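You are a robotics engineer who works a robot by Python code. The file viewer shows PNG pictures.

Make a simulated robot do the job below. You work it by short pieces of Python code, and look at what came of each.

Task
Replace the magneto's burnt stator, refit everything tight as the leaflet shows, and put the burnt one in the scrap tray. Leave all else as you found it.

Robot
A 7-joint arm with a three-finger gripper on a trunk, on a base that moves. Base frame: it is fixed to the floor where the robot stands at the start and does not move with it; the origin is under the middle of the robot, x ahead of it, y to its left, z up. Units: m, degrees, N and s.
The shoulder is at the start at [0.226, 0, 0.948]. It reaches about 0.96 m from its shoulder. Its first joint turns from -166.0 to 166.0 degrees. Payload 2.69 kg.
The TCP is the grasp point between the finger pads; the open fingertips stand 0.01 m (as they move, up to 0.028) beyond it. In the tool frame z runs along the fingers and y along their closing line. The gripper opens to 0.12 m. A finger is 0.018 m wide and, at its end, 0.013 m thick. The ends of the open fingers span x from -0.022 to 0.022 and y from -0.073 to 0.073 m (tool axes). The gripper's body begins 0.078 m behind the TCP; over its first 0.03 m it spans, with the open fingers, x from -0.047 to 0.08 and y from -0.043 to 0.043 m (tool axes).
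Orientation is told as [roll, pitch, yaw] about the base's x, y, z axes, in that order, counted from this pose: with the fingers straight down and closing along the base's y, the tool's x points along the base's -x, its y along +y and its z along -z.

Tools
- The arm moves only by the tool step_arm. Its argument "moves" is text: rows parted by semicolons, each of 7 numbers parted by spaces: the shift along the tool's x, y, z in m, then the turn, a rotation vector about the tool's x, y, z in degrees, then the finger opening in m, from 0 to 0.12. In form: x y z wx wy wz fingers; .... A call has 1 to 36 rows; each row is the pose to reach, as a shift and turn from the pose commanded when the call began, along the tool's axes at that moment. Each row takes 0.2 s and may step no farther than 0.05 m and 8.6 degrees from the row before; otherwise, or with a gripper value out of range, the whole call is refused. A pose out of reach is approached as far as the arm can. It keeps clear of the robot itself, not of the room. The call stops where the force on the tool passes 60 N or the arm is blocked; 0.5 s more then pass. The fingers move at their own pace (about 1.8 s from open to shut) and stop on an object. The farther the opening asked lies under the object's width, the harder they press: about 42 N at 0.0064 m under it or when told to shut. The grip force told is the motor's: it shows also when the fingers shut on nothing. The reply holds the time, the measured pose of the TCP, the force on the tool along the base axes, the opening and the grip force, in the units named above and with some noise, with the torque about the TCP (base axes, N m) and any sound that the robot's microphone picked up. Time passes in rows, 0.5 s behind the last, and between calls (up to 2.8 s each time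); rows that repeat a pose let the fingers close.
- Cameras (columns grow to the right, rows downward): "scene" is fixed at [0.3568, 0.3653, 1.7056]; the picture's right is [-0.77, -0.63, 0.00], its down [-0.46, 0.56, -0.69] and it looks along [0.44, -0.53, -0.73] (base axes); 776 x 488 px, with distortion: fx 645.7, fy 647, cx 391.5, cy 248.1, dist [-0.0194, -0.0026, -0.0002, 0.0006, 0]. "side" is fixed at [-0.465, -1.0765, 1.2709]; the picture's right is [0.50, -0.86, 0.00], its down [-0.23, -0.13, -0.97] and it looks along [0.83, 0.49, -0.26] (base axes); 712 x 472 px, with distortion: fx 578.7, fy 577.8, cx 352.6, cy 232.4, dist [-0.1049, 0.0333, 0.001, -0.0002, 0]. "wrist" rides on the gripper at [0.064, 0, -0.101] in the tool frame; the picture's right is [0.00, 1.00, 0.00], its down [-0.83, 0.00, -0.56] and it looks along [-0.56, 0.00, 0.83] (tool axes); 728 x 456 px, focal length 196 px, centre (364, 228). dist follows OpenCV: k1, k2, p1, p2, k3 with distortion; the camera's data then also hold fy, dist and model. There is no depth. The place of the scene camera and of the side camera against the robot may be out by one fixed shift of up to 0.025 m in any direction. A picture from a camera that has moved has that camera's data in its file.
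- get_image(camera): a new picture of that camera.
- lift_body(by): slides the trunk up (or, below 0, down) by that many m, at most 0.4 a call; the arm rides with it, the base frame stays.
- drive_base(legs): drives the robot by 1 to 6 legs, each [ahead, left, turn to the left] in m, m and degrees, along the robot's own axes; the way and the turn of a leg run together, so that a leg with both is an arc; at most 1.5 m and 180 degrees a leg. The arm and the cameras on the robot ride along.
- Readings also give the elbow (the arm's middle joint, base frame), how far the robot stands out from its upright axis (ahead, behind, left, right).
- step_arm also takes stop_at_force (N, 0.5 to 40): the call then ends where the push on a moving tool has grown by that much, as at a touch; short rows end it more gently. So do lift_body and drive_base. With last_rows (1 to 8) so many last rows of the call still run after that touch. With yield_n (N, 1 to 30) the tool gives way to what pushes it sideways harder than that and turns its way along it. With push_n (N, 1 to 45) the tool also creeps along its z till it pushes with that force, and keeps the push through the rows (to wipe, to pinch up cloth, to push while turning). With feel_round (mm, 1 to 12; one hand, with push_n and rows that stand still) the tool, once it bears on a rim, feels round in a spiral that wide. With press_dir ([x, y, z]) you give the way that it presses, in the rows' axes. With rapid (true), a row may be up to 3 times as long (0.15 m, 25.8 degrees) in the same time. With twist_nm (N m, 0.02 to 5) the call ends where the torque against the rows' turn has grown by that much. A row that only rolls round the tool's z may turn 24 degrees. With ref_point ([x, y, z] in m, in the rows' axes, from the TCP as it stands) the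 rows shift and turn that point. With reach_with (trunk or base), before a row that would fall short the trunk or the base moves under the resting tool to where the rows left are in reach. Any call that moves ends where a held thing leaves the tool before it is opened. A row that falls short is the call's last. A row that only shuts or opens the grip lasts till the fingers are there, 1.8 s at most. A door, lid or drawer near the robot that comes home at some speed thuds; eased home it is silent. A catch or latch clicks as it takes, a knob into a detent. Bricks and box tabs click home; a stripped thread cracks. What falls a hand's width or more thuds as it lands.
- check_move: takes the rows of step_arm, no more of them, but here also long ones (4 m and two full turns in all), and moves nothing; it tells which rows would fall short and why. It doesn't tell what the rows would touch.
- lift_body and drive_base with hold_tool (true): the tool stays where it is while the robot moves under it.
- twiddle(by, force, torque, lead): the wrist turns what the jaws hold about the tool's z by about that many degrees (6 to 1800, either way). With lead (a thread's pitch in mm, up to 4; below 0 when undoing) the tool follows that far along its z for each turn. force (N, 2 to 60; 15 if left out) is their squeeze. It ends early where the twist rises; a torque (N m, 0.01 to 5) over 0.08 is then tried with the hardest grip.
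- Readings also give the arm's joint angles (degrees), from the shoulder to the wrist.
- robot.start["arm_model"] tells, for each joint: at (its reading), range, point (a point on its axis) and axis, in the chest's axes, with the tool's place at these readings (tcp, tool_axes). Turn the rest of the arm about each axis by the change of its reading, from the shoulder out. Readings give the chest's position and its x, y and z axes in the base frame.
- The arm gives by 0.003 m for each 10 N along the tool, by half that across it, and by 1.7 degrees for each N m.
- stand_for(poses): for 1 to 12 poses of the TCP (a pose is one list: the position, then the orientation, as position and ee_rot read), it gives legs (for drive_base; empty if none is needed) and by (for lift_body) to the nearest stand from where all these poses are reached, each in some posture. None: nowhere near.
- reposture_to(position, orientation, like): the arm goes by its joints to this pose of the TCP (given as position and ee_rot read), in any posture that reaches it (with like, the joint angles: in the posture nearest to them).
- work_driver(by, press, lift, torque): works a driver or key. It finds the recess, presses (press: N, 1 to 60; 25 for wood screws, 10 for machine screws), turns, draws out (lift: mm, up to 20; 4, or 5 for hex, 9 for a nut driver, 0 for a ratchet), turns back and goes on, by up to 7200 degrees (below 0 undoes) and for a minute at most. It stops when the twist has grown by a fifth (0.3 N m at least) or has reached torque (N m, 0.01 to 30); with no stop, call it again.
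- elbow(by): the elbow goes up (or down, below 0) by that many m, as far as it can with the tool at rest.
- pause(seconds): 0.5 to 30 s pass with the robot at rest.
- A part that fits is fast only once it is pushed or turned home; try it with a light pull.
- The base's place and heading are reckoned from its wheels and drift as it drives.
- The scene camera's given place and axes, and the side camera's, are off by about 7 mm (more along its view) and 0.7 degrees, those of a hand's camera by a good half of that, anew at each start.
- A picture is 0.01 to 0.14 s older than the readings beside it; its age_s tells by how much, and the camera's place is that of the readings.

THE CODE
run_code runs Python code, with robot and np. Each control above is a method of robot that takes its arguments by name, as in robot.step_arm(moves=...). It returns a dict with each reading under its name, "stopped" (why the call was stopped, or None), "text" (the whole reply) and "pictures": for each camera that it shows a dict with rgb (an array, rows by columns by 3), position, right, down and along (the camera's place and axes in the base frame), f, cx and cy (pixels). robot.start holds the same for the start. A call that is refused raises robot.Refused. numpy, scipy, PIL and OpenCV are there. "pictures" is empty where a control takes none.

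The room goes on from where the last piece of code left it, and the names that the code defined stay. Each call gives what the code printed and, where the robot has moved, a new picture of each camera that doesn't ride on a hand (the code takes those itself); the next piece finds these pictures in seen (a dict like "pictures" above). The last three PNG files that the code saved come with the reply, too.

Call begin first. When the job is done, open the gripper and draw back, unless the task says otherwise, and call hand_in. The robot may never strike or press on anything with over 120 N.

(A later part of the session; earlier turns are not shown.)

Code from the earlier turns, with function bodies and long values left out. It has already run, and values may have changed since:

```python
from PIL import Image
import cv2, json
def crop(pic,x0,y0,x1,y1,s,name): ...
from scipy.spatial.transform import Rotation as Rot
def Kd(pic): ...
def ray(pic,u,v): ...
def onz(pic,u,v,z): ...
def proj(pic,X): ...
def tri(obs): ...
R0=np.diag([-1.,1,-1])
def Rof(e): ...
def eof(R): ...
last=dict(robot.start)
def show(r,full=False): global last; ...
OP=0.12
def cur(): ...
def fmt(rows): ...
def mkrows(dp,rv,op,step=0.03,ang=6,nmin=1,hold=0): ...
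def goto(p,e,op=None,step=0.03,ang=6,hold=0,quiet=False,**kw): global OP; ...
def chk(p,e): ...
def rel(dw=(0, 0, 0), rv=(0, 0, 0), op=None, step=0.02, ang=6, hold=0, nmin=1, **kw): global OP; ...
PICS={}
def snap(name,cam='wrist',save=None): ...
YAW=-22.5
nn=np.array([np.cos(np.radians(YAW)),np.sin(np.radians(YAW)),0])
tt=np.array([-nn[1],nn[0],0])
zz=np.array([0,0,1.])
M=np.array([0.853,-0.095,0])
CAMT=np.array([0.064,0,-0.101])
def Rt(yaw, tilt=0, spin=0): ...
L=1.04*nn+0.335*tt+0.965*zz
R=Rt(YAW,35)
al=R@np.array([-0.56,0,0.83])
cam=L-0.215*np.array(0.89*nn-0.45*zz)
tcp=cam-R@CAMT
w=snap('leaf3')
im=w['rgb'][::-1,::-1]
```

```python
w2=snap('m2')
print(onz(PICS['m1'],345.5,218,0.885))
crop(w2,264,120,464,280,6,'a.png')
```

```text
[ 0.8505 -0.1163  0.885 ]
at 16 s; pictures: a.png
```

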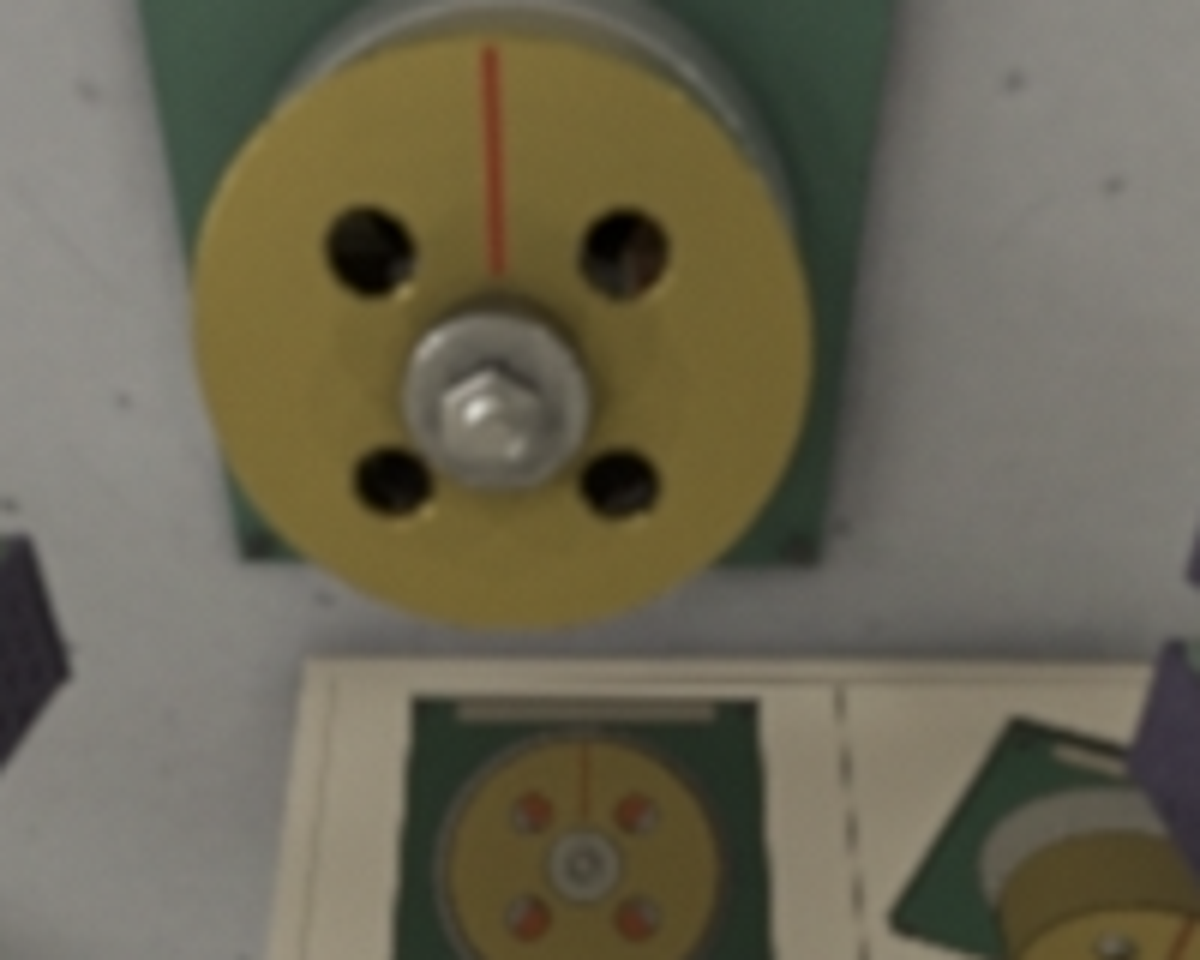

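```python
M=np.array([0.8505,-0.1163,0])
goto(M+zz*0.945,[0,0,YAW],hold=2)
snap('c0')
for i,y in enumerate([22,-22.5,-67.5,-112.5,-157.5,-202.5,-247.5]):
    goto(M+zz*0.945,[0,0,y],hold=3,ang=8,quiet=True)
    print(last['position'],last['ee_rot'],last['joint angles'])
    snap('c%d'%(i+1))
def sheet(names,box,s,fn,cols=3):
    x0,y0,x1,y1=box
    ims=[Image.fromarray(PICS[n]['rgb']).crop(box).resize((int((x1-x0)*s),int((y1-y0)*s)),Image.BICUBIC) for n in names]
    w,h=ims[0].size; rows=(len(ims)+cols-1)//cols
    out=Image.new('RGB',(w*cols,h*rows))
    for i,im in enumerate(ims): out.paste(im,((i%cols)*w,(i//cols)*h))
    out.save(fn)
sheet(['c%d'%i for i in range(8)],(254,60,474,280),2,'a.png',4)
```

```text
t 17.4 p [0.8518, -0.1166, 0.9455] e [0.2, -0.1, -22.4] F [0.3, 0.2, -0.3] T [-0.02, 0.02, -0.02] op 0.12 ff 0.1 stopped None
    {'mean force': [0.03, -0.19, -0.14], "joints allow a turn about the tool's z of": [290.0, -60.0]}
[0.8489, -0.1163, 0.9447] [0.0, 0.3, 21.8] [30.4, 102.4, -76.0, 95.3, -75.9, 102.7, -156.7]
[0.8508, -0.1166, 0.9452] [-0.2, -0.2, -22.4] [31.0, 105.8, -78.9, 95.3, -73.4, 99.2, -113.5]
[0.8508, -0.1164, 0.9453] [0.0, 0.0, -67.6] [31.9, 109.9, -82.8, 95.4, -69.4, 94.8, -69.7]
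[0.8506, -0.1162, 0.945] [-0.2, 0.2, -112.5] [32.0, 111.9, -84.4, 95.2, -67.5, 93.2, -25.7]
[0.8503, -0.1162, 0.9449] [-0.1, 0.1, -157.6] [32.0, 110.5, -83.3, 95.5, -68.9, 94.2, 19.9]
[0.8504, -0.1161, 0.945] [-0.2, 0.1, 157.6] [32.1, 112.2, -84.8, 95.5, -67.4, 92.6, 64.3]
[0.8517, -0.1172, 0.9438] [-0.1, 0.2, 112.5] [31.8, 110.9, -83.5, 95.2, -68.7, 94.2, 109.8]
at 31 s; pictures: scene, side, a.png
```

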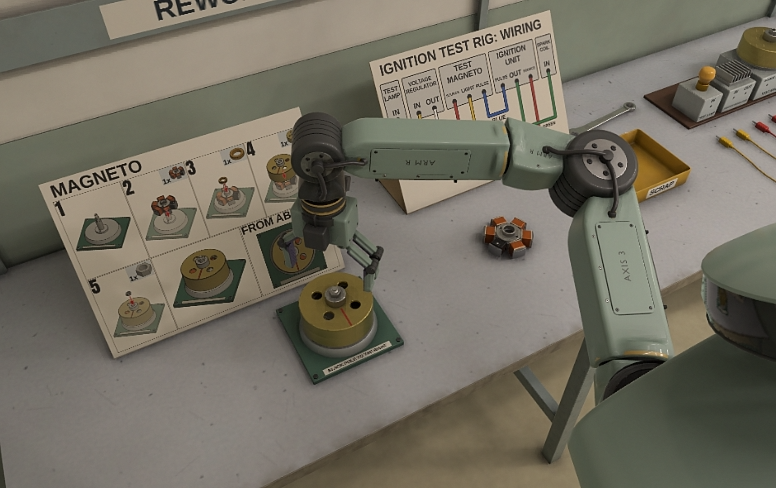

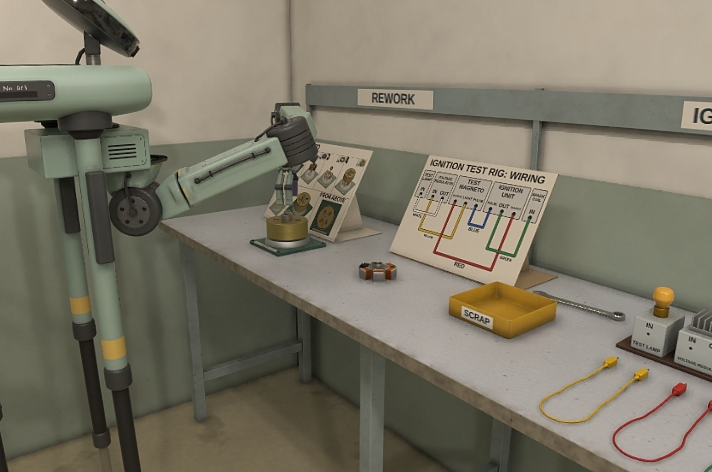

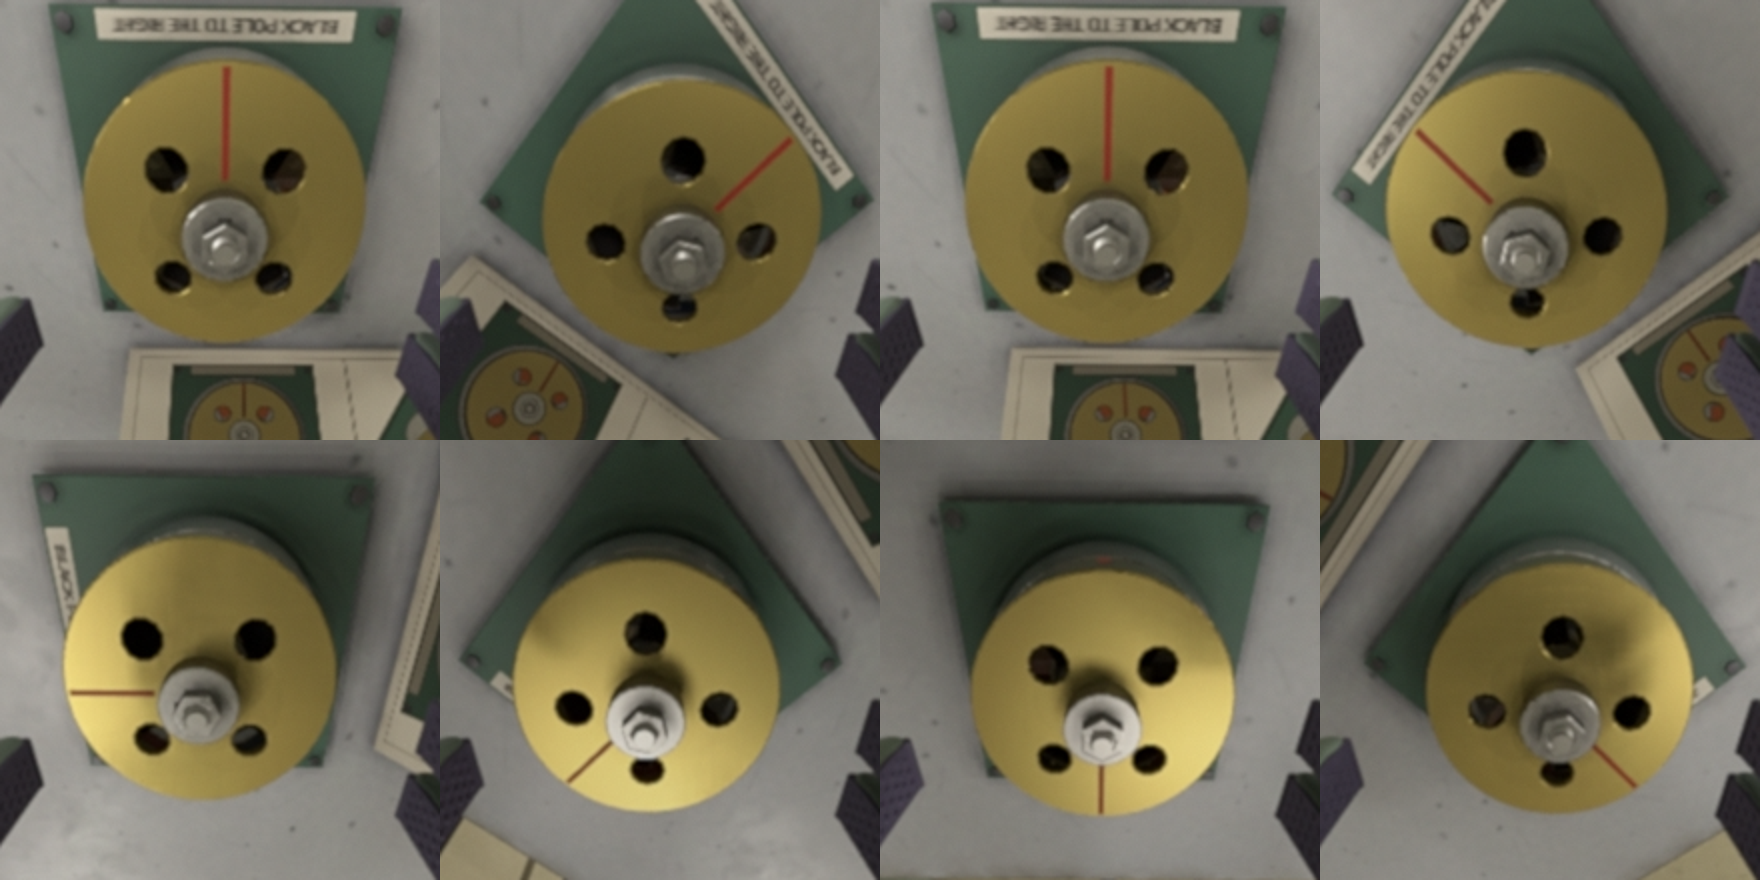

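```python
from scipy.optimize import least_squares
from scipy import ndimage as ndi
def sp(X,Y): return 254+(X%440)/2-0.5,60+(Y%440)/2-0.5
init={'hA':[('c0',166,169),('c6',1149,759),('c4',153,739)],'hB':[('c0',283,171),('c6',1054,758),('c4',142,638)],
'hC':[('c0',173,277),('c6',1157,665),('c4',249,739)],'hD':[('c0',273,278),('c6',1048,664),('c4',256,639)],
'sFL':[('c0',384,26),('c4',47,492),('c5',474,661)],'sBL':[('c4',360,493),('c6',953,519),('c0',339,303)],
'sFR':[('c0',66,23),('c1',493,202),('c7',1735,665)],'sBR':[('c6',1254,520),('c7',1565,443),('c5',828,662)],
'top':[('c0',226,253),('c6',1101,741),('c4',196,719)]}
PT={}
for k,v in init.items():
    X,e=tri([(PICS[n],)+sp(a,b) for n,a,b in v]); PT[k]=X; print(k,X,np.round(e,4))
def rect(pic,c,half,res,yaw=None):
    # top view, up = nn, right = -tt
    n=int(round(2*half/res)); g=(np.arange(n)-(n-1)/2)*res
    a,b=np.meshgrid(g,g)
    X=np.array(c)[None,None,:]+(-b)[...,None]*nn+(-a)[...,None]*tt
    uv=proj(pic,X.reshape(-1,3)).reshape(n,n,2).astype(np.float32)
    return cv2.remap(pic['rgb'],uv[...,0],uv[...,1],cv2.INTER_CUBIC),X
```

```text
hA [ 0.8113 -0.1239  0.8826] [0.0016 0.0005 0.0018]
hB [ 0.829  -0.0816  0.8825] [0.0013 0.0006 0.0013]
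hC [ 0.8534 -0.1412  0.8829] [0.0012 0.0005 0.0013]
hD [ 0.8713 -0.0994  0.8829] [0.0013 0.0008 0.0016]
sFL [ 0.802  -0.0164  0.8188] [0.0013 0.0012 0.001 ]
sBL [ 0.9366 -0.0707  0.8188] [0.0032 0.0027 0.0044]
sFR [ 0.8028 -0.1483  0.9524] [0.0455 0.0264 0.024 ]
sBR [ 0.8788 -0.2062  0.8194] [0.0014 0.0036 0.0022]
top [ 0.8418 -0.1114  0.9092] [0.0014 0.0003 0.0012]
at 31 s; pictures: none, as the robot has not moved
```

```python
PT['sFR']=PT['sFL']+PT['sBR']-PT['sBL']
def blob(pic,X,rad,mode):
    X=np.array(X,float)
    for it in range(3):
        im,G=rect(pic,X,rad,rad/30)
        f=im.astype(float)
        rr=np.linalg.norm(G-X,axis=2)
        if mode=='hole':
            s=(f[...,0]+f[...,1])/2-f[...,2]
            ring=(rr>rad*0.85)&(rr<rad)
            bg=np.percentile(s[ring],60)
            m=(s<bg*0.55)&(rr<rad)
        lab,n=ndi.label(m)
        if n==0: return None
        l=lab[30,30]
        if l==0: return None
        m=ndi.binary_fill_holes(lab==l)
        X=G[m].mean(0)
    ar=m.sum()*(rad/30)**2
    return proj(pic,X),np.sqrt(ar/np.pi)
OBS=[]
for n in ['c%d'%i for i in range(8)]+['m1','m2']:
    for k in ['hA','hB','hC','hD']:
        b=blob(PICS[n],PT[k],0.011,'hole')
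        if b is None: continue
        d=PT[k]-PICS[n]['position']
        print(n,k,np.round(b[0],2),round(b[1],4),end=' | ')
        OBS.append((n,k,b[0],b[1]))
    print()
```

```text
c0 hA [336.91 144.96] 0.0081 | c0 hB [394.86 145.45] 0.008 | c0 hC [340.34 197.93] 0.0076 | c0 hD [389.64 197.98] 0.0082 | 
c1 hA [374.95 140.2 ] 0.0081 | c1 hB [411.4  180.39] 0.0078 | c1 hC [336.57 180.67] 0.0079 | c1 hD [373.47 210.13] 0.0089 | 
c2 hA [337.85 145.02] 0.0081 | c2 hB [396.03 145.55] 0.0079 | c2 hC [341.15 197.97] 0.0077 | c2 hD [389.75 197.72] 0.0083 | 
c3 hA [319.02 177.49] 0.0079 | c3 hB [356.09 136.58] 0.0081 | c3 hC [356.99 207.15] 0.0087 | c3 hD [394.52 177.88] 0.0079 | 
c4 hA [331.44 208.11] 0.0085 | c4 hB [325.  159.3] 0.0081 | c4 hC [378.11 209.45] 0.0078 | c4 hD [381.02 159.91] 0.0081 | 
c5 hA [357.02 219.9 ] 0.0089 | c5 hB [320.67 193.72] 0.0079 | c5 hC [393.18 194.33] 0.008 | c5 hD [356.65 157.43] 0.0084 | 
c6 hA [386.   218.18] 0.0084 | c6 hB [342.4  217.92] 0.0083 | c6 hC [392.41 172.71] 0.0079 | c6 hD [338.24 172.44] 0.0081 | 
c7 hA [408.98 195.75] 0.0079 | c7 hB [372.27 221.69] 0.0088 | c7 hC [374.93 158.45] 0.0078 | c7 hD [337.33 195.1 ] 0.0077 | 
m1 hA [323.59 187.42] 0.0076 | m1 hB [367.94 187.78] 0.0074 | m1 hC [330.62 223.2 ] 0.0084 | m1 hD [366.26 224.5 ] 0.0078 | 
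m2 hA [325.48 161.76] 0.0076 | m2 hB [367.13 162.02] 0.0075 | m2 hC [330.8 198.5] 0.0082 | m2 hD [366.56 200.1 ] 0.0075 |
at 31 s; pictures: none, as the robot has not moved
```

```python
def edgepts(pic,c,r,metric,sign,w=0.003,nang=72,angs=None,minmag=0):
    f=pic['rgb'].astype(np.float32); g=metric(f).astype(np.float32)
    out=[]
    A=np.radians(np.arange(nang)*360/nang) if angs is None else np.radians(angs)
    rs=np.linspace(r-w,r+w,41)
    for a in A:
        d=np.cos(a)*nn+np.sin(a)*tt
        uv=proj(pic,np.array(c)+rs[:,None]*d).astype(np.float32)
        if uv.min()<2 or uv[:,0].max()>g.shape[1]-3 or uv[:,1].max()>g.shape[0]-3: continue
        pr=cv2.remap(g,uv[None,:,0],uv[None,:,1],cv2.INTER_CUBIC)[0]
        gr=ndi.gaussian_filter1d(pr.astype(float),2,order=1,mode='nearest')*sign
        i=int(np.argmax(gr))
        if i<3 or i>37 or gr[i]<minmag: continue
        den=gr[i-1]-2*gr[i]+gr[i+1]; o=0.5*(gr[i-1]-gr[i+1])/den if den!=0 else 0
        out.append(list(proj(pic,np.array(c)+(rs[i]+o*(rs[1]-rs[0]))*d))+[gr[i],np.degrees(a)])
    return np.array(out)
yel=lambda f:(f[...,0]+f[...,1])/2-f[...,2]
lum=lambda f:f.mean(2)
def specks(pic,z):
    g=pic['rgb'].astype(float).mean(2)
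    bg=ndi.median_filter(g,11)
    d=ndi.gaussian_filter((bg-g)/np.maximum(bg,20),0.8)
    sat=ndi.maximum_filter(np.ptp(pic['rgb'].astype(float),axis=2),11)
    rng=ndi.maximum_filter(bg,13)-ndi.minimum_filter(bg,13)
    pk=(d==ndi.maximum_filter(d,7))&(d>0.045)&(sat<22)&(rng<12)&(bg>60)
    out=[]
    for v,u in zip(*np.nonzero(pk)):
        if v<4 or u<4 or v>340 or u>723: continue
        pa=np.clip(d[v-3:v+4,u-3:u+4]-0.4*d[v,u],0,None)
        yy,xx=np.mgrid[-3:4,-3:4]
        uu,vv=u+(pa*xx).sum()/pa.sum(),v+(pa*yy).sum()/pa.sum()
        out.append((uu,vv,onz(pic,uu,vv,z)))
    return out
names=['c%d'%i for i in range(8)]+['m1','m2']
allsp=[(n,u,v,X) for n in names for u,v,X in specks(PICS[n],0.811) if np.linalg.norm(X[:2]-M[:2])<0.3]
print(len(allsp))
from scipy.cluster.hierarchy import fclusterdata
cl=fclusterdata(np.array([a[3][:2] for a in allsp]),0.007,'distance',method='average')
SP=[]
for c in set(cl):
    mem=[a for a,l in zip(allsp,cl) if l==c]
    if len(set(a[0] for a in mem))>=4 and len(set(a[0] for a in mem))==len(mem): SP.append(mem)
print(len(SP),[len(m) for m in SP])
C0=np.mean([PT[k] for k in ['hA','hB','hC','hD']],0)
RIM={n:edgepts(PICS[n],C0,0.0575,yel,-1,w=0.005) for n in names}
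for n in names:
    X=np.array([onz(PICS[n],u,v,C0[2]) for u,v,_,_ in RIM[n]]); rr=np.linalg.norm(X-C0,axis=1); print(n,len(X),np.median(rr),rr.std())
```

```text
171
18 [4, 6, 9, 7, 9, 7, 4, 5, 5, 8, 9, 4, 4, 6, 5, 5, 5, 6]
c0 72 0.05863588403280148 0.001011178605435066
c1 72 0.058383422739527555 0.0016158670463162746
c2 72 0.05880733244812608 0.0004103286599001775
c3 72 0.058081104773710916 0.000588139266149197
c4 72 0.05852247138671892 0.0012393502655974075
c5 72 0.05873385308026702 0.0013738400865317747
c6 72 0.058137332309160385 0.0007771006147346648
c7 72 0.05774695383028498 0.001580480042367902
m1 72 0.05874810803736689 0.0017861491904044443
m2 72 0.05901346516014397 0.0007994292721464527
at 31 s; pictures: none, as the robot has not moved
```

```python
def corr(pic,c):
    q=dict(pic)
    B=np.stack([pic['right'],pic['down'],pic['along']],1)
    U,_,Vt=np.linalg.svd(B); B=U@Vt
    q['position']=np.array(pic['position'])+B@c[:3]
    B2=B@Rot.from_rotvec(c[3:6]).as_matrix()
    q['right'],q['down'],q['along']=B2.T
    q['f']=pic['f']*(1+c[6])
    return q
def pj(q,X):
    X=np.atleast_2d(X)-q['position']; z=X@q['along']
    return np.stack([q['cx']+q['f']*(X@q['right'])/z,q['cy']+q['f']*(X@q['down'])/z],1)
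def bp(q,uv,z):
    uv=np.atleast_2d(uv)
    r=((uv[:,0]-q['cx'])/q['f'])[:,None]*q['right']+((uv[:,1]-q['cy'])/q['f'])[:,None]*q['down']+q['along']
    return q['position']+r*((z-q['position'][2])/r[:,2])[:,None]
HO=[o for o in OBS if o[3]<0.00815 and not(o[0] in('m1','m2') and o[1] in('hC','hD'))]
hk=['hA','hB','hC','hD']
def unpack(x):
    c=x[:7]; C=x[7:10]; Rr=x[10]; zt=x[11]; H=x[12:20].reshape(4,2); Sx=x[20:20+2*len(SP)].reshape(-1,2); J=x[20+2*len(SP):].reshape(len(names),6)
    return c,C,Rr,zt,H,Sx,J
def res(x):
    c,C,Rr,zt,H,Sx,J=unpack(x)
    Q={n:corr(PICS[n],c+np.r_[J[i],0]) for i,n in enumerate(names)}
    out=[]
    for n,k,uv,_ in HO: out+=list((pj(Q[n],np.r_[H[hk.index(k)],C[2]])[0]-uv)/0.3)
    for j,m in enumerate(SP):
        for n,u,v,_ in m: out+=list((pj(Q[n],np.r_[Sx[j],zt])[0]-[u,v])/0.35)
    for n in names:
        X=bp(Q[n],RIM[n][:,:2],C[2]); ok=((Q[n]['position']-X)[:,:2]*(X-C)[:,:2]).sum(1)<0
        out+=list(((np.linalg.norm(X-C,axis=1)-Rr)/0.0005)*ok)
    out+=list(J[:,:3].ravel()/0.0003)+list(J[:,3:].ravel()/0.002)
    out+=list(c[:3]/0.004)+list(c[3:6]/0.007)+[c[6]/0.005]
    return np.array(out)
x0=np.r_[np.zeros(7),C0,0.0585,0.811,np.array([PT[k][:2] for k in hk]).ravel(),np.array([np.mean([a[3][:2] for a in m],0) for m in SP]).ravel(),np.zeros(6*len(names))]
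sol=least_squares(res,x0,loss='soft_l1',x_scale=0.001)
c,C,Rr,zt,H,Sx,J=unpack(sol.x)
sd=np.sqrt(np.diag(np.linalg.inv(sol.jac.T@sol.jac)))
print('cal',c,np.degrees(c[3:6]),'sd',sd[:12]); print('C',C,Rr,'zt',zt,'holes mean',H.mean(0),np.linalg.norm(H-H.mean(0),axis=1)); print(np.sqrt(np.mean(sol.fun**2)),np.median(np.abs(sol.fun)))
print('J',J.std(0))
d=(H[0]+H[1]-H[2]-H[3]); print('yaw of holes',np.degrees(np.arctan2(-d[1],-d[0])))
d=(H[1]+H[3]-H[2]-H[0]); print('yaw of holes',np.degrees(np.arctan2(d[1],d[0]))-90)
CAL=c.copy(); CR=C.copy()
```

```text
cal [-0.0008 -0.0022 -0.0016 -0.0045 -0.0021 -0.0009  0.0062] [-0.2574 -0.1205 -0.049 ] sd [0.0005 0.0026 0.0038 0.0014 0.0033 0.0049 0.0025 0.0002 0.0002 0.0048 0.0004 0.005 ]
C [ 0.8402 -0.1112  0.8795] 0.05955756664653692 zt 0.8045437845316772 holes mean [ 0.8401 -0.1113] [0.0325 0.0326 0.0326 0.0326]
0.5836382661628206 0.30237602795119706
J [0.0006 0.0005 0.0005 0.0012 0.0009 0.0009]
yaw of holes -22.72302101696721
yaw of holes -22.716482448470373
at 31 s; pictures: none, as the robot has not moved
```

```python
M=np.array([0.8402,-0.1112,0])
goto(M+zz*0.97,[0,0,-135],ang=8,quiet=True)
goto(M+zz*0.97,[0,0,YAW],ang=8,quiet=True)
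views={'d0':(M+0.09*tt+zz*0.96,Rt(YAW)),'d1':(M-0.09*tt+zz*0.96,Rt(YAW)),'d2':(M-0.08*nn+zz*0.95,Rt(YAW)),
'd3':(M-0.04*nn+zz*0.95,Rt(YAW,22)),'d4':(M+0.0*nn+zz*1.06,Rt(YAW,0)),'d5':(M+0.02*nn+zz*0.96,Rt(YAW,-10)),'d6':(M+zz*0.945,Rt(YAW))}
for k,(p,R) in views.items():
    goto(p,R,hold=3,quiet=True); snap(k); print(k,last['position'],last['ee_rot'],last['joint angles'])
sheet(list(views),(184,40,544,320),1.2,'a.png',4)
```

```text
d0 [0.875, -0.028, 0.9601] [-0.2, -0.1, -22.6] [17.7, 107.1, -79.8, 87.8, -73.1, 100.6, -107.2]
d1 [0.8054, -0.1943, 0.9593] [0.2, 0.2, -22.7] [43.7, 103.8, -73.4, 101.1, -72.6, 103.0, -118.9]
d2 [0.7661, -0.0812, 0.9489] [0.2, 0.1, -22.7] [37.0, 106.4, -73.3, 112.5, -68.0, 98.3, -100.8]
d3 [0.8026, -0.0948, 0.9522] [-0.3, -21.8, -22.4] [40.0, 109.8, -74.0, 121.6, -86.6, 90.5, -96.3]
d4 [0.8395, -0.1132, 1.0607] [-0.1, -0.1, -22.2] [28.9, 114.2, -71.1, 85.9, -65.9, 108.8, -115.7]
d5 [0.8601, -0.1185, 0.9596] [0.3, 9.9, -22.8] [26.3, 107.1, -81.9, 83.2, -64.8, 104.5, -119.0]
d6 [0.8392, -0.1101, 0.9443] [0.1, -0.1, -22.4] [32.3, 108.2, -80.3, 97.9, -70.6, 96.6, -112.5]
at 49 s; pictures: scene, side, a.png
```

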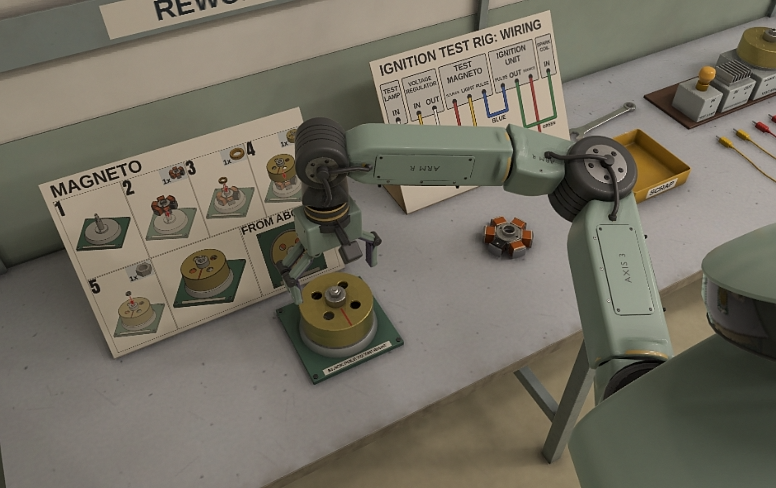

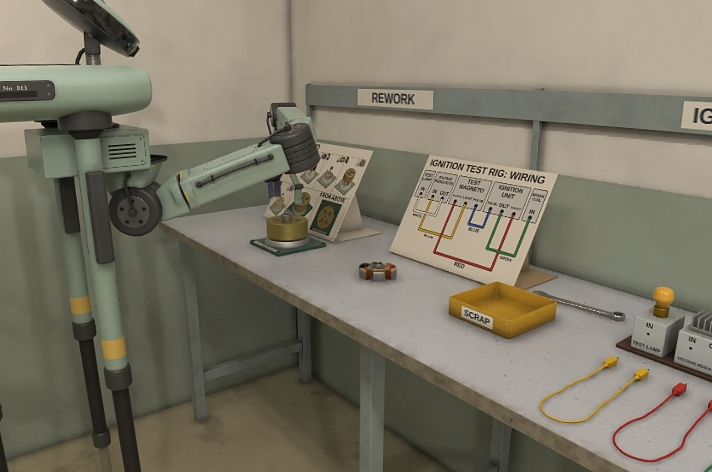

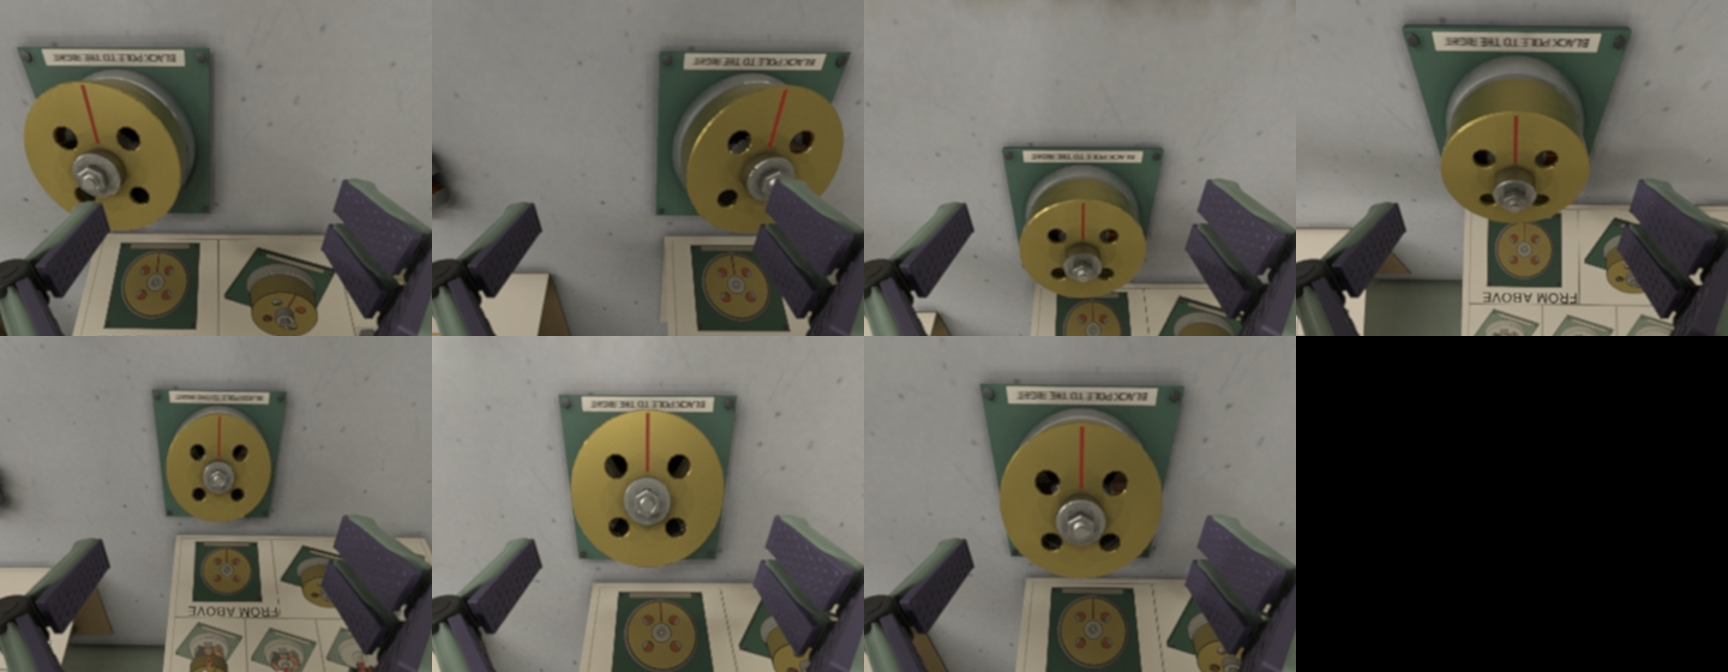

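```python
names=['c%d'%i for i in range(8)]+['m1','m2']+list(views)
Qc={n:corr(PICS[n],CAL) for n in names}
Hh={k:np.r_[H[i],C[2]] for i,k in enumerate(hk)}
HO=[]
for n in names:
    for k in hk:
        X=Hh[k]; v=(Qc[n]['position']-X); 
        # skip holes next to the hub's image
        hub=pj(Qc[n],np.array([C+zz*0.016,C+zz*0.028]));uv=pj(Qc[n],X)[0]
        sc=196/np.linalg.norm(v)
        if np.linalg.norm(hub[0]-uv)/sc<0.027: continue
        b=blob(Qc[n],X,0.0115,'hole')
        if b is None or not 0.0072<b[1]<0.0085: continue
        HO.append((n,k,b[0],b[1]))
allsp=[(n,u,v,X) for n in names for u,v,X in specks(Qc[n],zt) if np.linalg.norm(X[:2]-M[:2])<0.35]
cl=fclusterdata(np.array([a[3][:2] for a in allsp]),0.006,'distance',method='average')
SP=[]
for c_ in set(cl):
    mem=[a for a,l in zip(allsp,cl) if l==c_]
    if len(set(a[0] for a in mem))>=4 and len(set(a[0] for a in mem))==len(mem): SP.append(mem)
RIM={n:edgepts(Qc[n],C,Rr,yel,-1,w=0.004) for n in names}
print(len(HO),len(SP))
x0=np.r_[CAL,C,Rr,zt,H.ravel(),np.array([np.mean([a[3][:2] for a in m],0) for m in SP]).ravel(),np.zeros(6*len(names))]
sol=least_squares(res,x0,loss='cauchy',f_scale=1.5,x_scale=0.001,max_nfev=40)
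c,C,Rr,zt,H,Sx,J=unpack(sol.x)
sd=np.sqrt(np.diag(np.linalg.inv(sol.jac.T@sol.jac)))
print('cal',c,np.degrees(c[3:6]),'sd',sd[:12]); print('C',C,Rr,'zt',zt,'holes mean',H.mean(0),np.linalg.norm(H-H.mean(0),axis=1)); print(np.sqrt(np.mean(sol.fun**2)),np.median(np.abs(sol.fun)))
print('J',J.std(0)); print(np.round(J*1000,1))
CAL=c.copy(); CR=C.copy()
Qc={n:corr(PICS[n],CAL+np.r_[J[i],0]) for i,n in enumerate(names)}
crop(PICS['d3'],316,150,416,240,12,'a.png')
crop(PICS['d6'],316,150,416,240,12,'b.png')
```

```text
47 26
cal [-0.0004 -0.0022 -0.0014 -0.0018 -0.0036  0.0006  0.0025] [-0.1035 -0.2043  0.0371] sd [0.0003 0.0008 0.0013 0.0009 0.0017 0.0024 0.0015 0.0002 0.0002 0.0014 0.0002 0.0014]
C [ 0.8398 -0.1109  0.8791] 0.059737920147828825 zt 0.802901832229134 holes mean [ 0.8397 -0.111 ] [0.0326 0.0327 0.0327 0.0327]
0.8615189839286301 0.2733826182441069
J [0.0006 0.0007 0.0005 0.001  0.0008 0.0007]
[[-0.3  0.1  0.1  0.   1.4 -0.6]
 [-0.   0.1 -0.2 -0.8 -1.5  1.4]
 [ 0.9 -0.6  0.4 -0.6 -0.9  0.7]
 [-0.5  0.1 -0.6 -0.5  0.   0.3]
 [-2.1 -0.1  0.3  0.3  1.  -0.5]
 [-0.  -0.2  0.7  0.5 -0.6 -0.6]
 [ 0.5  1.2 -0.6 -0.8 -1.1 -0.8]
 [-0.2  1.8 -0.5 -0.8 -0.3 -0.3]
 [-0.   0.2 -0.2 -0.6  0.7 -0.1]
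 [ 0.5 -0.7  0.   2.7  0.3  1.2]
 [ 0.2 -0.7 -0.1  1.2  0.2 -1.3]
 [ 0.3  0.2 -0.8 -1.2 -0.4  0.9]
 [ 0.2 -0.2  0.6  1.1  1.1 -0.1]
 [-0.8 -0.1  0.6  0.5 -0.6  0. ]
 [ 0.1 -1.3  0.3  1.4  0.4  0.4]
 [-0.7  0.2  0.  -1.   0.   0. ]
 [-0.1  0.3 -1.1 -0.3  0.1 -0.4]]
at 49 s; pictures: a.png, b.png
```

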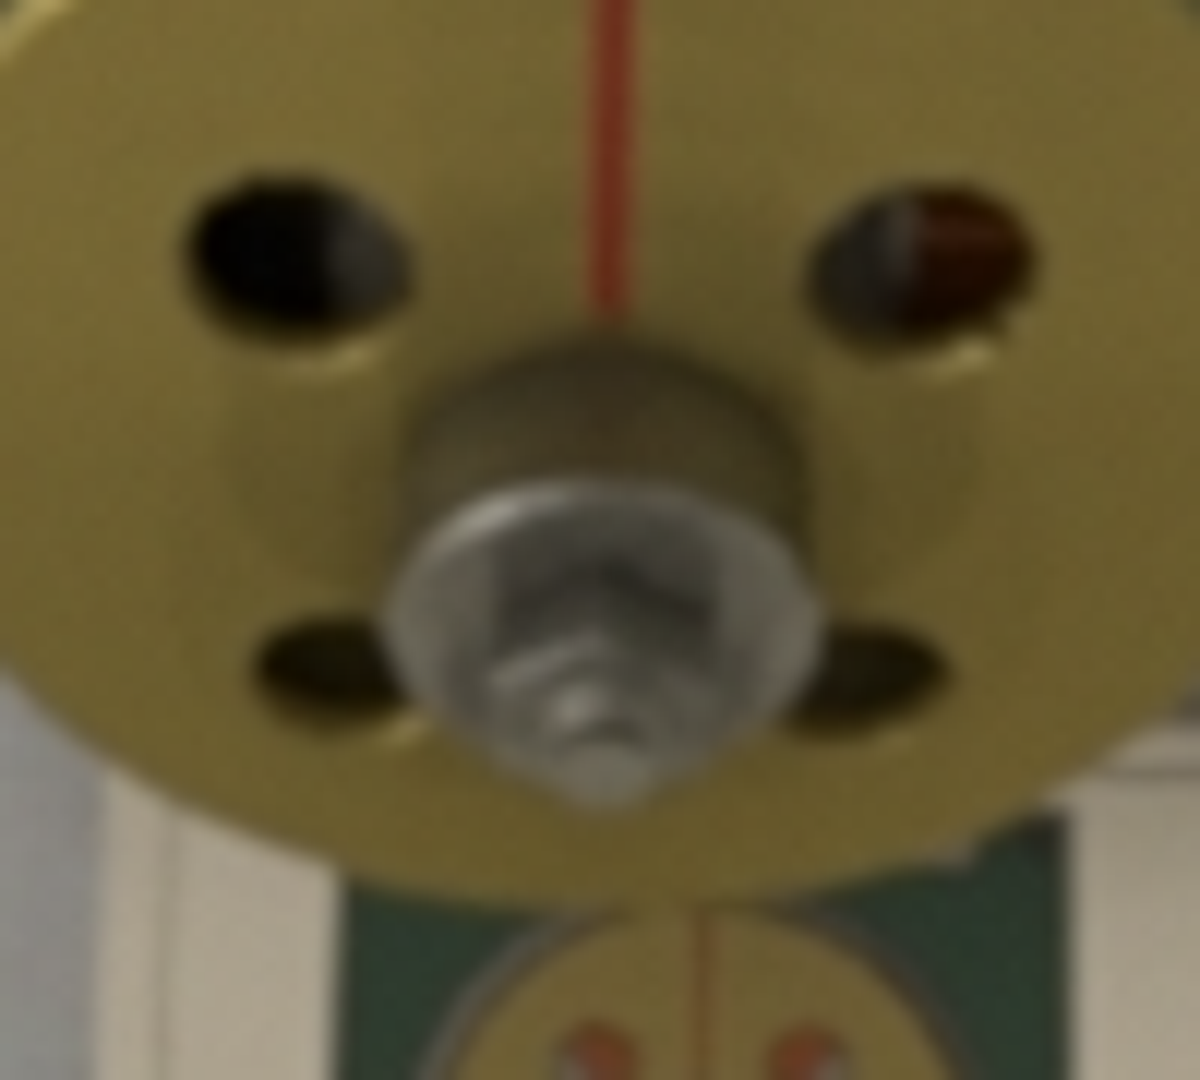

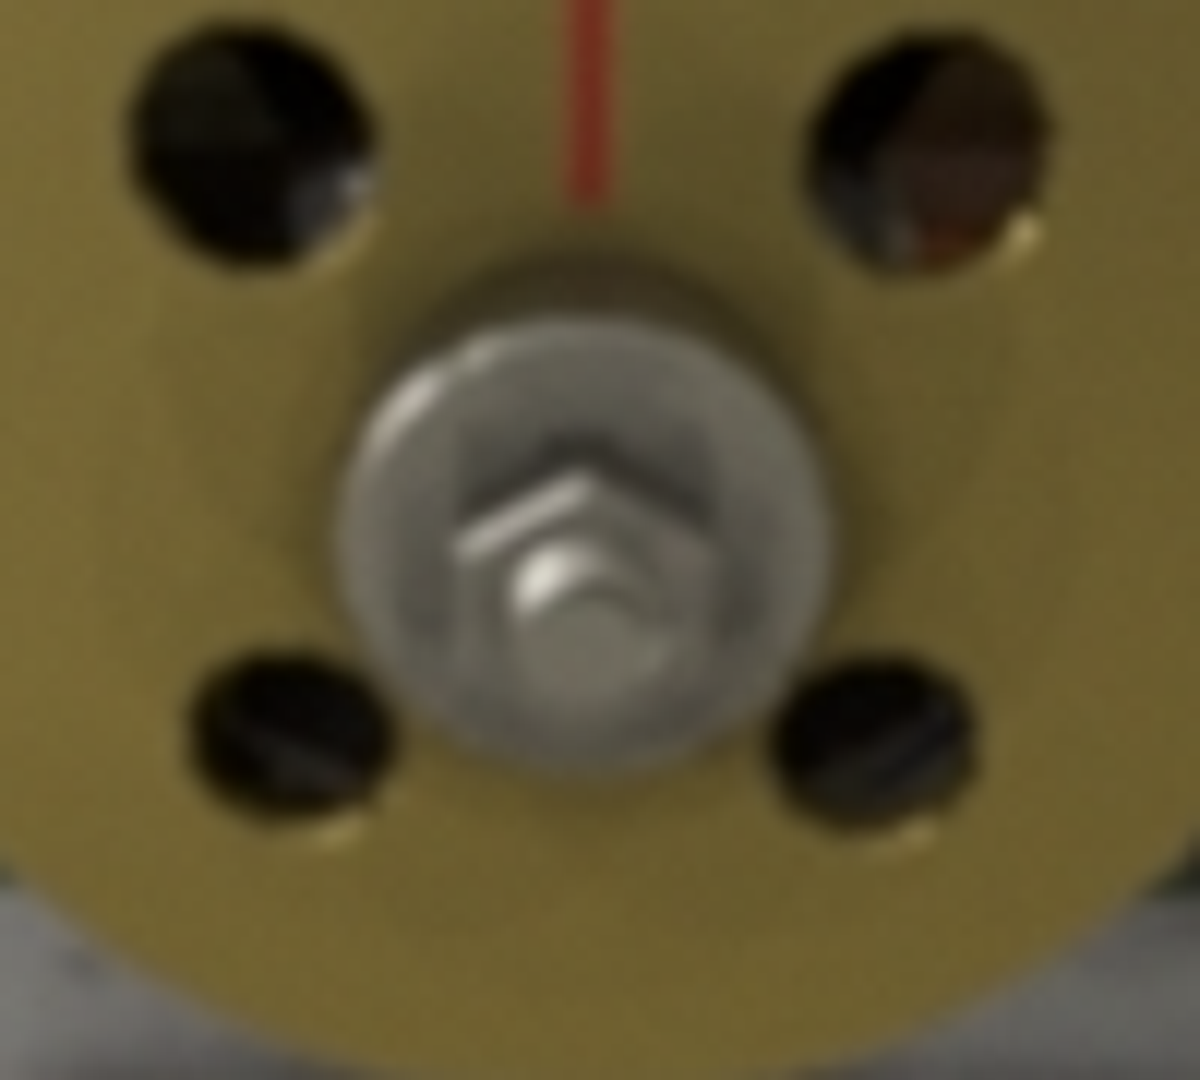

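```python
def cp(box0,s,X,Y): return box0[0]+X/s-0.5,box0[1]+Y/s-0.5
def onvert(q,uv,xy):
    o,r=ray(q,*uv); t=((np.array(xy[:2])-o[:2])@r[:2])/(r[:2]@r[:2]); return o+t*r
b0=(316,150)
q=Qc['d3']
print('hub top c',onvert(q,cp(b0,12,603,628),C))
print('hub front top',onvert(q,cp(b0,12,603,480),C-0.017*nn))
print('hub front bot',onvert(q,cp(b0,12,606,340),C-0.017*nn))
print('nut front top',onvert(q,cp(b0,12,600,640),C-0.0098*nn))
print('nut front bot',onvert(q,cp(b0,12,600,565),C-0.0098*nn))
print('stud top',onvert(q,cp(b0,12,605,775),C))
q=Qc['d6']
a=onz(q,*cp(b0,12,335,540),0.895);b=onz(q,*cp(b0,12,835,545),0.895);print('hub',np.linalg.norm(a-b),(a+b)/2)
a=onz(q,*cp(b0,12,455,552),0.903);b=onz(q,*cp(b0,12,716,558),0.903);print('nut',np.linalg.norm(a-b),(a+b)/2,np.degrees(np.arctan2((b-a)[1],(b-a)[0]))-90)
a=onz(q,*cp(b0,12,510,610),0.906);b=onz(q,*cp(b0,12,665,615),0.906);print('stud',np.linalg.norm(a-b),(a+b)/2)
def overlay(q,curves,box,s,fn):
    x0,y0,x1,y1=box
    im=np.array(Image.fromarray(q['rgb']).crop(box).resize((int((x1-x0)*s),int((y1-y0)*s)),Image.BICUBIC))
    for cv_ in curves:
        uv=(np.atleast_2d(proj(q,cv_))+0.5-[x0,y0])*s-0.5
        cv2.polylines(im,[np.round(uv*8).astype(np.int32)],False,(0,255,255),1,cv2.LINE_AA,3)
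    if fn: Image.fromarray(im).save(fn)
    return im
def circ(c,z,r,n=48,a0=0):
    a=np.radians(a0)+np.arange(n+1)*2*np.pi/n
    return np.array([c[0],c[1],z])+r*(np.cos(a)[:,None]*nn+np.sin(a)[:,None]*tt)
cur_=[circ(C,0.879,0.017),circ(C,0.895,0.017),circ(C,0.895,0.0098,6),circ(C,0.903,0.0098,6),circ(C,0.909,0.004)]
ims=[overlay(Qc[n],cur_,tuple(np.r_[np.round(proj(Qc[n],C+0.016*zz))-30,np.round(proj(Qc[n],C+0.016*zz))+30].astype(int)),8,None) for n in ['d0','d2','d3','d6','c4','c6']]
Image.fromarray(np.vstack([np.hstack(ims[:3]),np.hstack(ims[3:])])).save('a.png')
```

```text
hub top c [ 0.8398 -0.1109  0.8945]
hub front top [ 0.824  -0.1045  0.8954]
hub front bot [ 0.8241 -0.1044  0.8804]
nut front top [ 0.8306 -0.1074  0.9045]
nut front bot [ 0.8306 -0.1074  0.897 ]
stud top [ 0.8398 -0.1107  0.9093]
hub 0.03445717070898239 [ 0.8389 -0.1105  0.895 ]
nut 0.01708797125234959 [ 0.8364 -0.1094  0.903 ] -23.65664817953696
stud 0.010086155004772057 [ 0.839  -0.1103  0.906 ]
at 49 s; pictures: a.png
```

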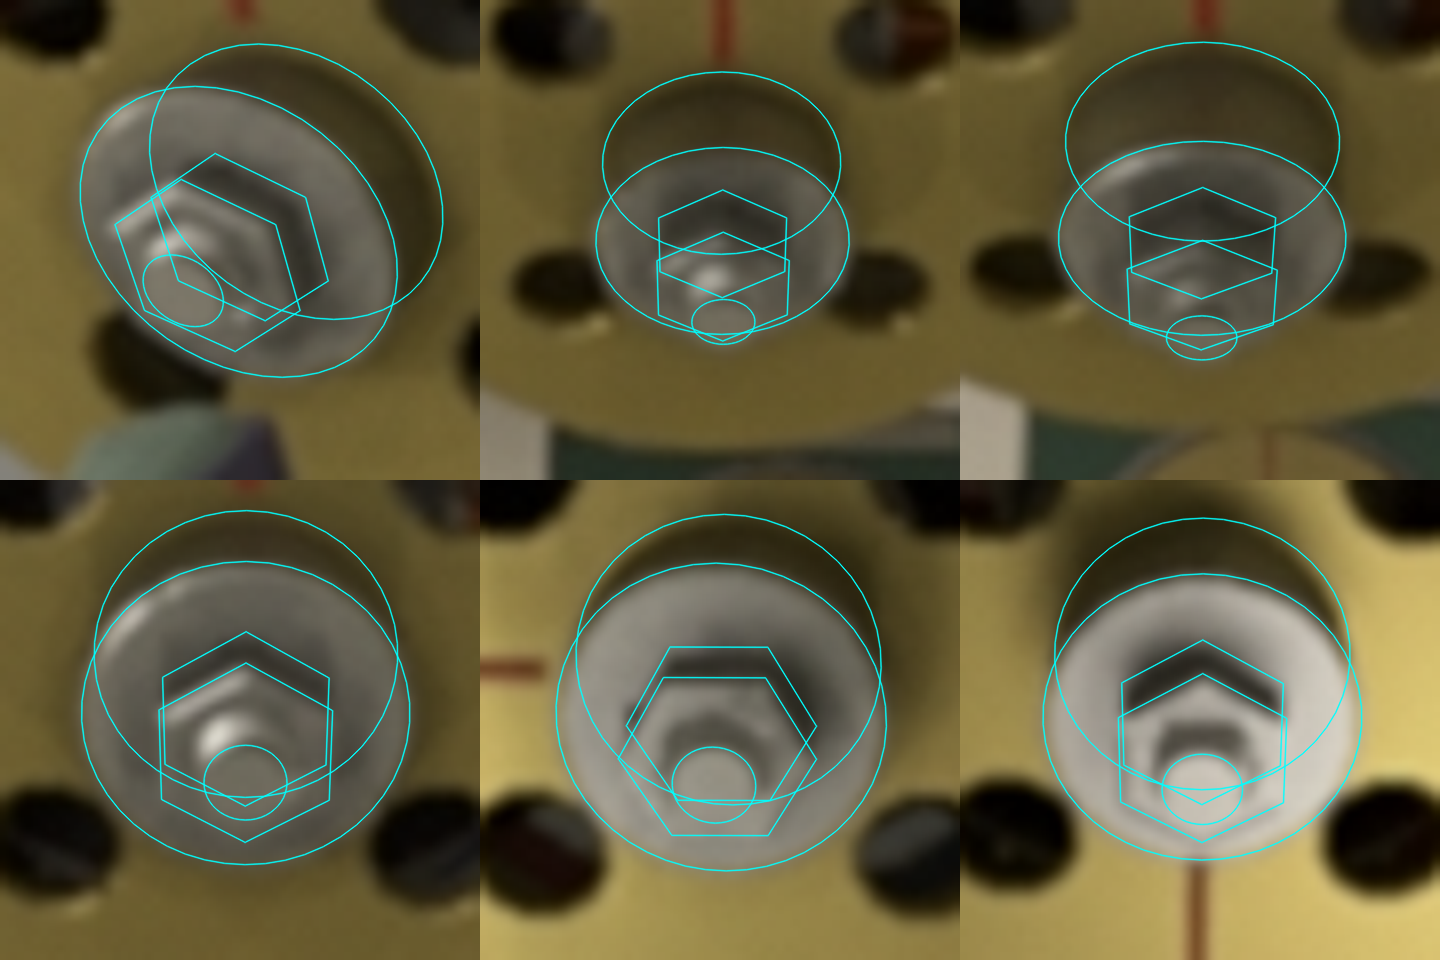

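```python
M=np.array([0.8398,-0.1109,0]); YAW0=-22.7
def NT(n,t,z=0): return n*nn+t*tt+z*zz
print(M@nn,M@tt)
PN=NT(0.74,0.06)
goto(PN+zz*0.95,[0,0,YAW0],op=0.024,hold=8)
goto(PN+zz*0.85,[0,0,YAW0],hold=3)
w=snap('f24'); crop(w,214,100,514,400,3,'a.png')
r=rel((0,0,-0.035),step=0.002,stop_at_force=3)
print(r['text'])
show(robot.pause(seconds=1))
w=snap('f24t'); crop(w,214,100,514,400,3,'b.png')
```

```text
0.818313624052267 0.2189193063447007
t 51.6 p [0.7069, -0.2274, 0.9515] e [-0.4, 0.1, -22.3] F [0.4, 1.1, -0.4] T [0.01, 0.02, -0.02] op 0.0238 ff 0.1 stopped None
    {'mean force': [-0.18, -0.05, 0.06], "joints allow a turn about the tool's z of": [300.0, -50.0]}
t 53.1 p [0.7067, -0.2272, 0.8492] e [0.1, 0.0, -22.8] F [-0.4, 0.5, 0.7] T [0.0, 0.0, 0.0] op 0.0238 ff 0.1 stopped None
    {'mean force': [0.0, 0.24, -0.6], "joints allow a turn about the tool's z of": [290.0, -50.0]}
t 56.1 p [0.7081, -0.2278, 0.8289] e [0.0, 0.0, -22.8] F [-1.0, -0.5, 1.5] T [0.01, 0.05, -0.01] op 0.0238 ff 0.1 stopped stopped in row 12: the force on the tool changed by as much as was asked; the commanded pose now lies on the row's line, as far along as the tool got
    {"joints allow a turn about the tool's z of": [290.0, -50.0], 'stopped in row 12': "the force on the tool changed by as much as was asked; the commanded pose now lies on the row's line, as far along as the tool got"}
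time: 56.1
position: [0.7081, -0.2278, 0.8289]
ee_rot: [0.0, 0.0, -22.8]
force: [-1.0, -0.5, 1.5]
torque: [0.01, 0.05, -0.01]
opening: 0.0238
finger_force: 0.1
joint angles: [62.1, 97.0, -84.5, 124.6, -81.2, 90.5, -117.5]
elbow: [0.4111, -0.4309, 1.0526]
joints allow a turn about the tool's z of: [290.0, -50.0]
trunk travel left (down, up): [-0.585, 0.029]
robot x, y, heading: [0.1339, 0.0099, -23.0]
stands out: [0.668, 0.306, 0.306, 0.365]
chest position: [0.25, -0.04, 1.0077]
chest axes: [[0.9201, -0.3916, 0.0], [0.3916, 0.9201, 0.0], [0.0, 0.0, 1.0]]
stopped in row 12: the force on the tool changed by as much as was asked; the commanded pose now lies on the row's line, as far along as the tool got
t 57.1 p [0.7081, -0.2278, 0.8289] e [0.0, 0.0, -22.8] F [-0.8, -0.9, 1.1] T [0.0, -0.03, -0.01] op 0.0238 ff 0.0 stopped None
    {'mean force': [-0.06, 0.1, 0.02]}
at 57 s; pictures: scene, side, a.png, b.png
```

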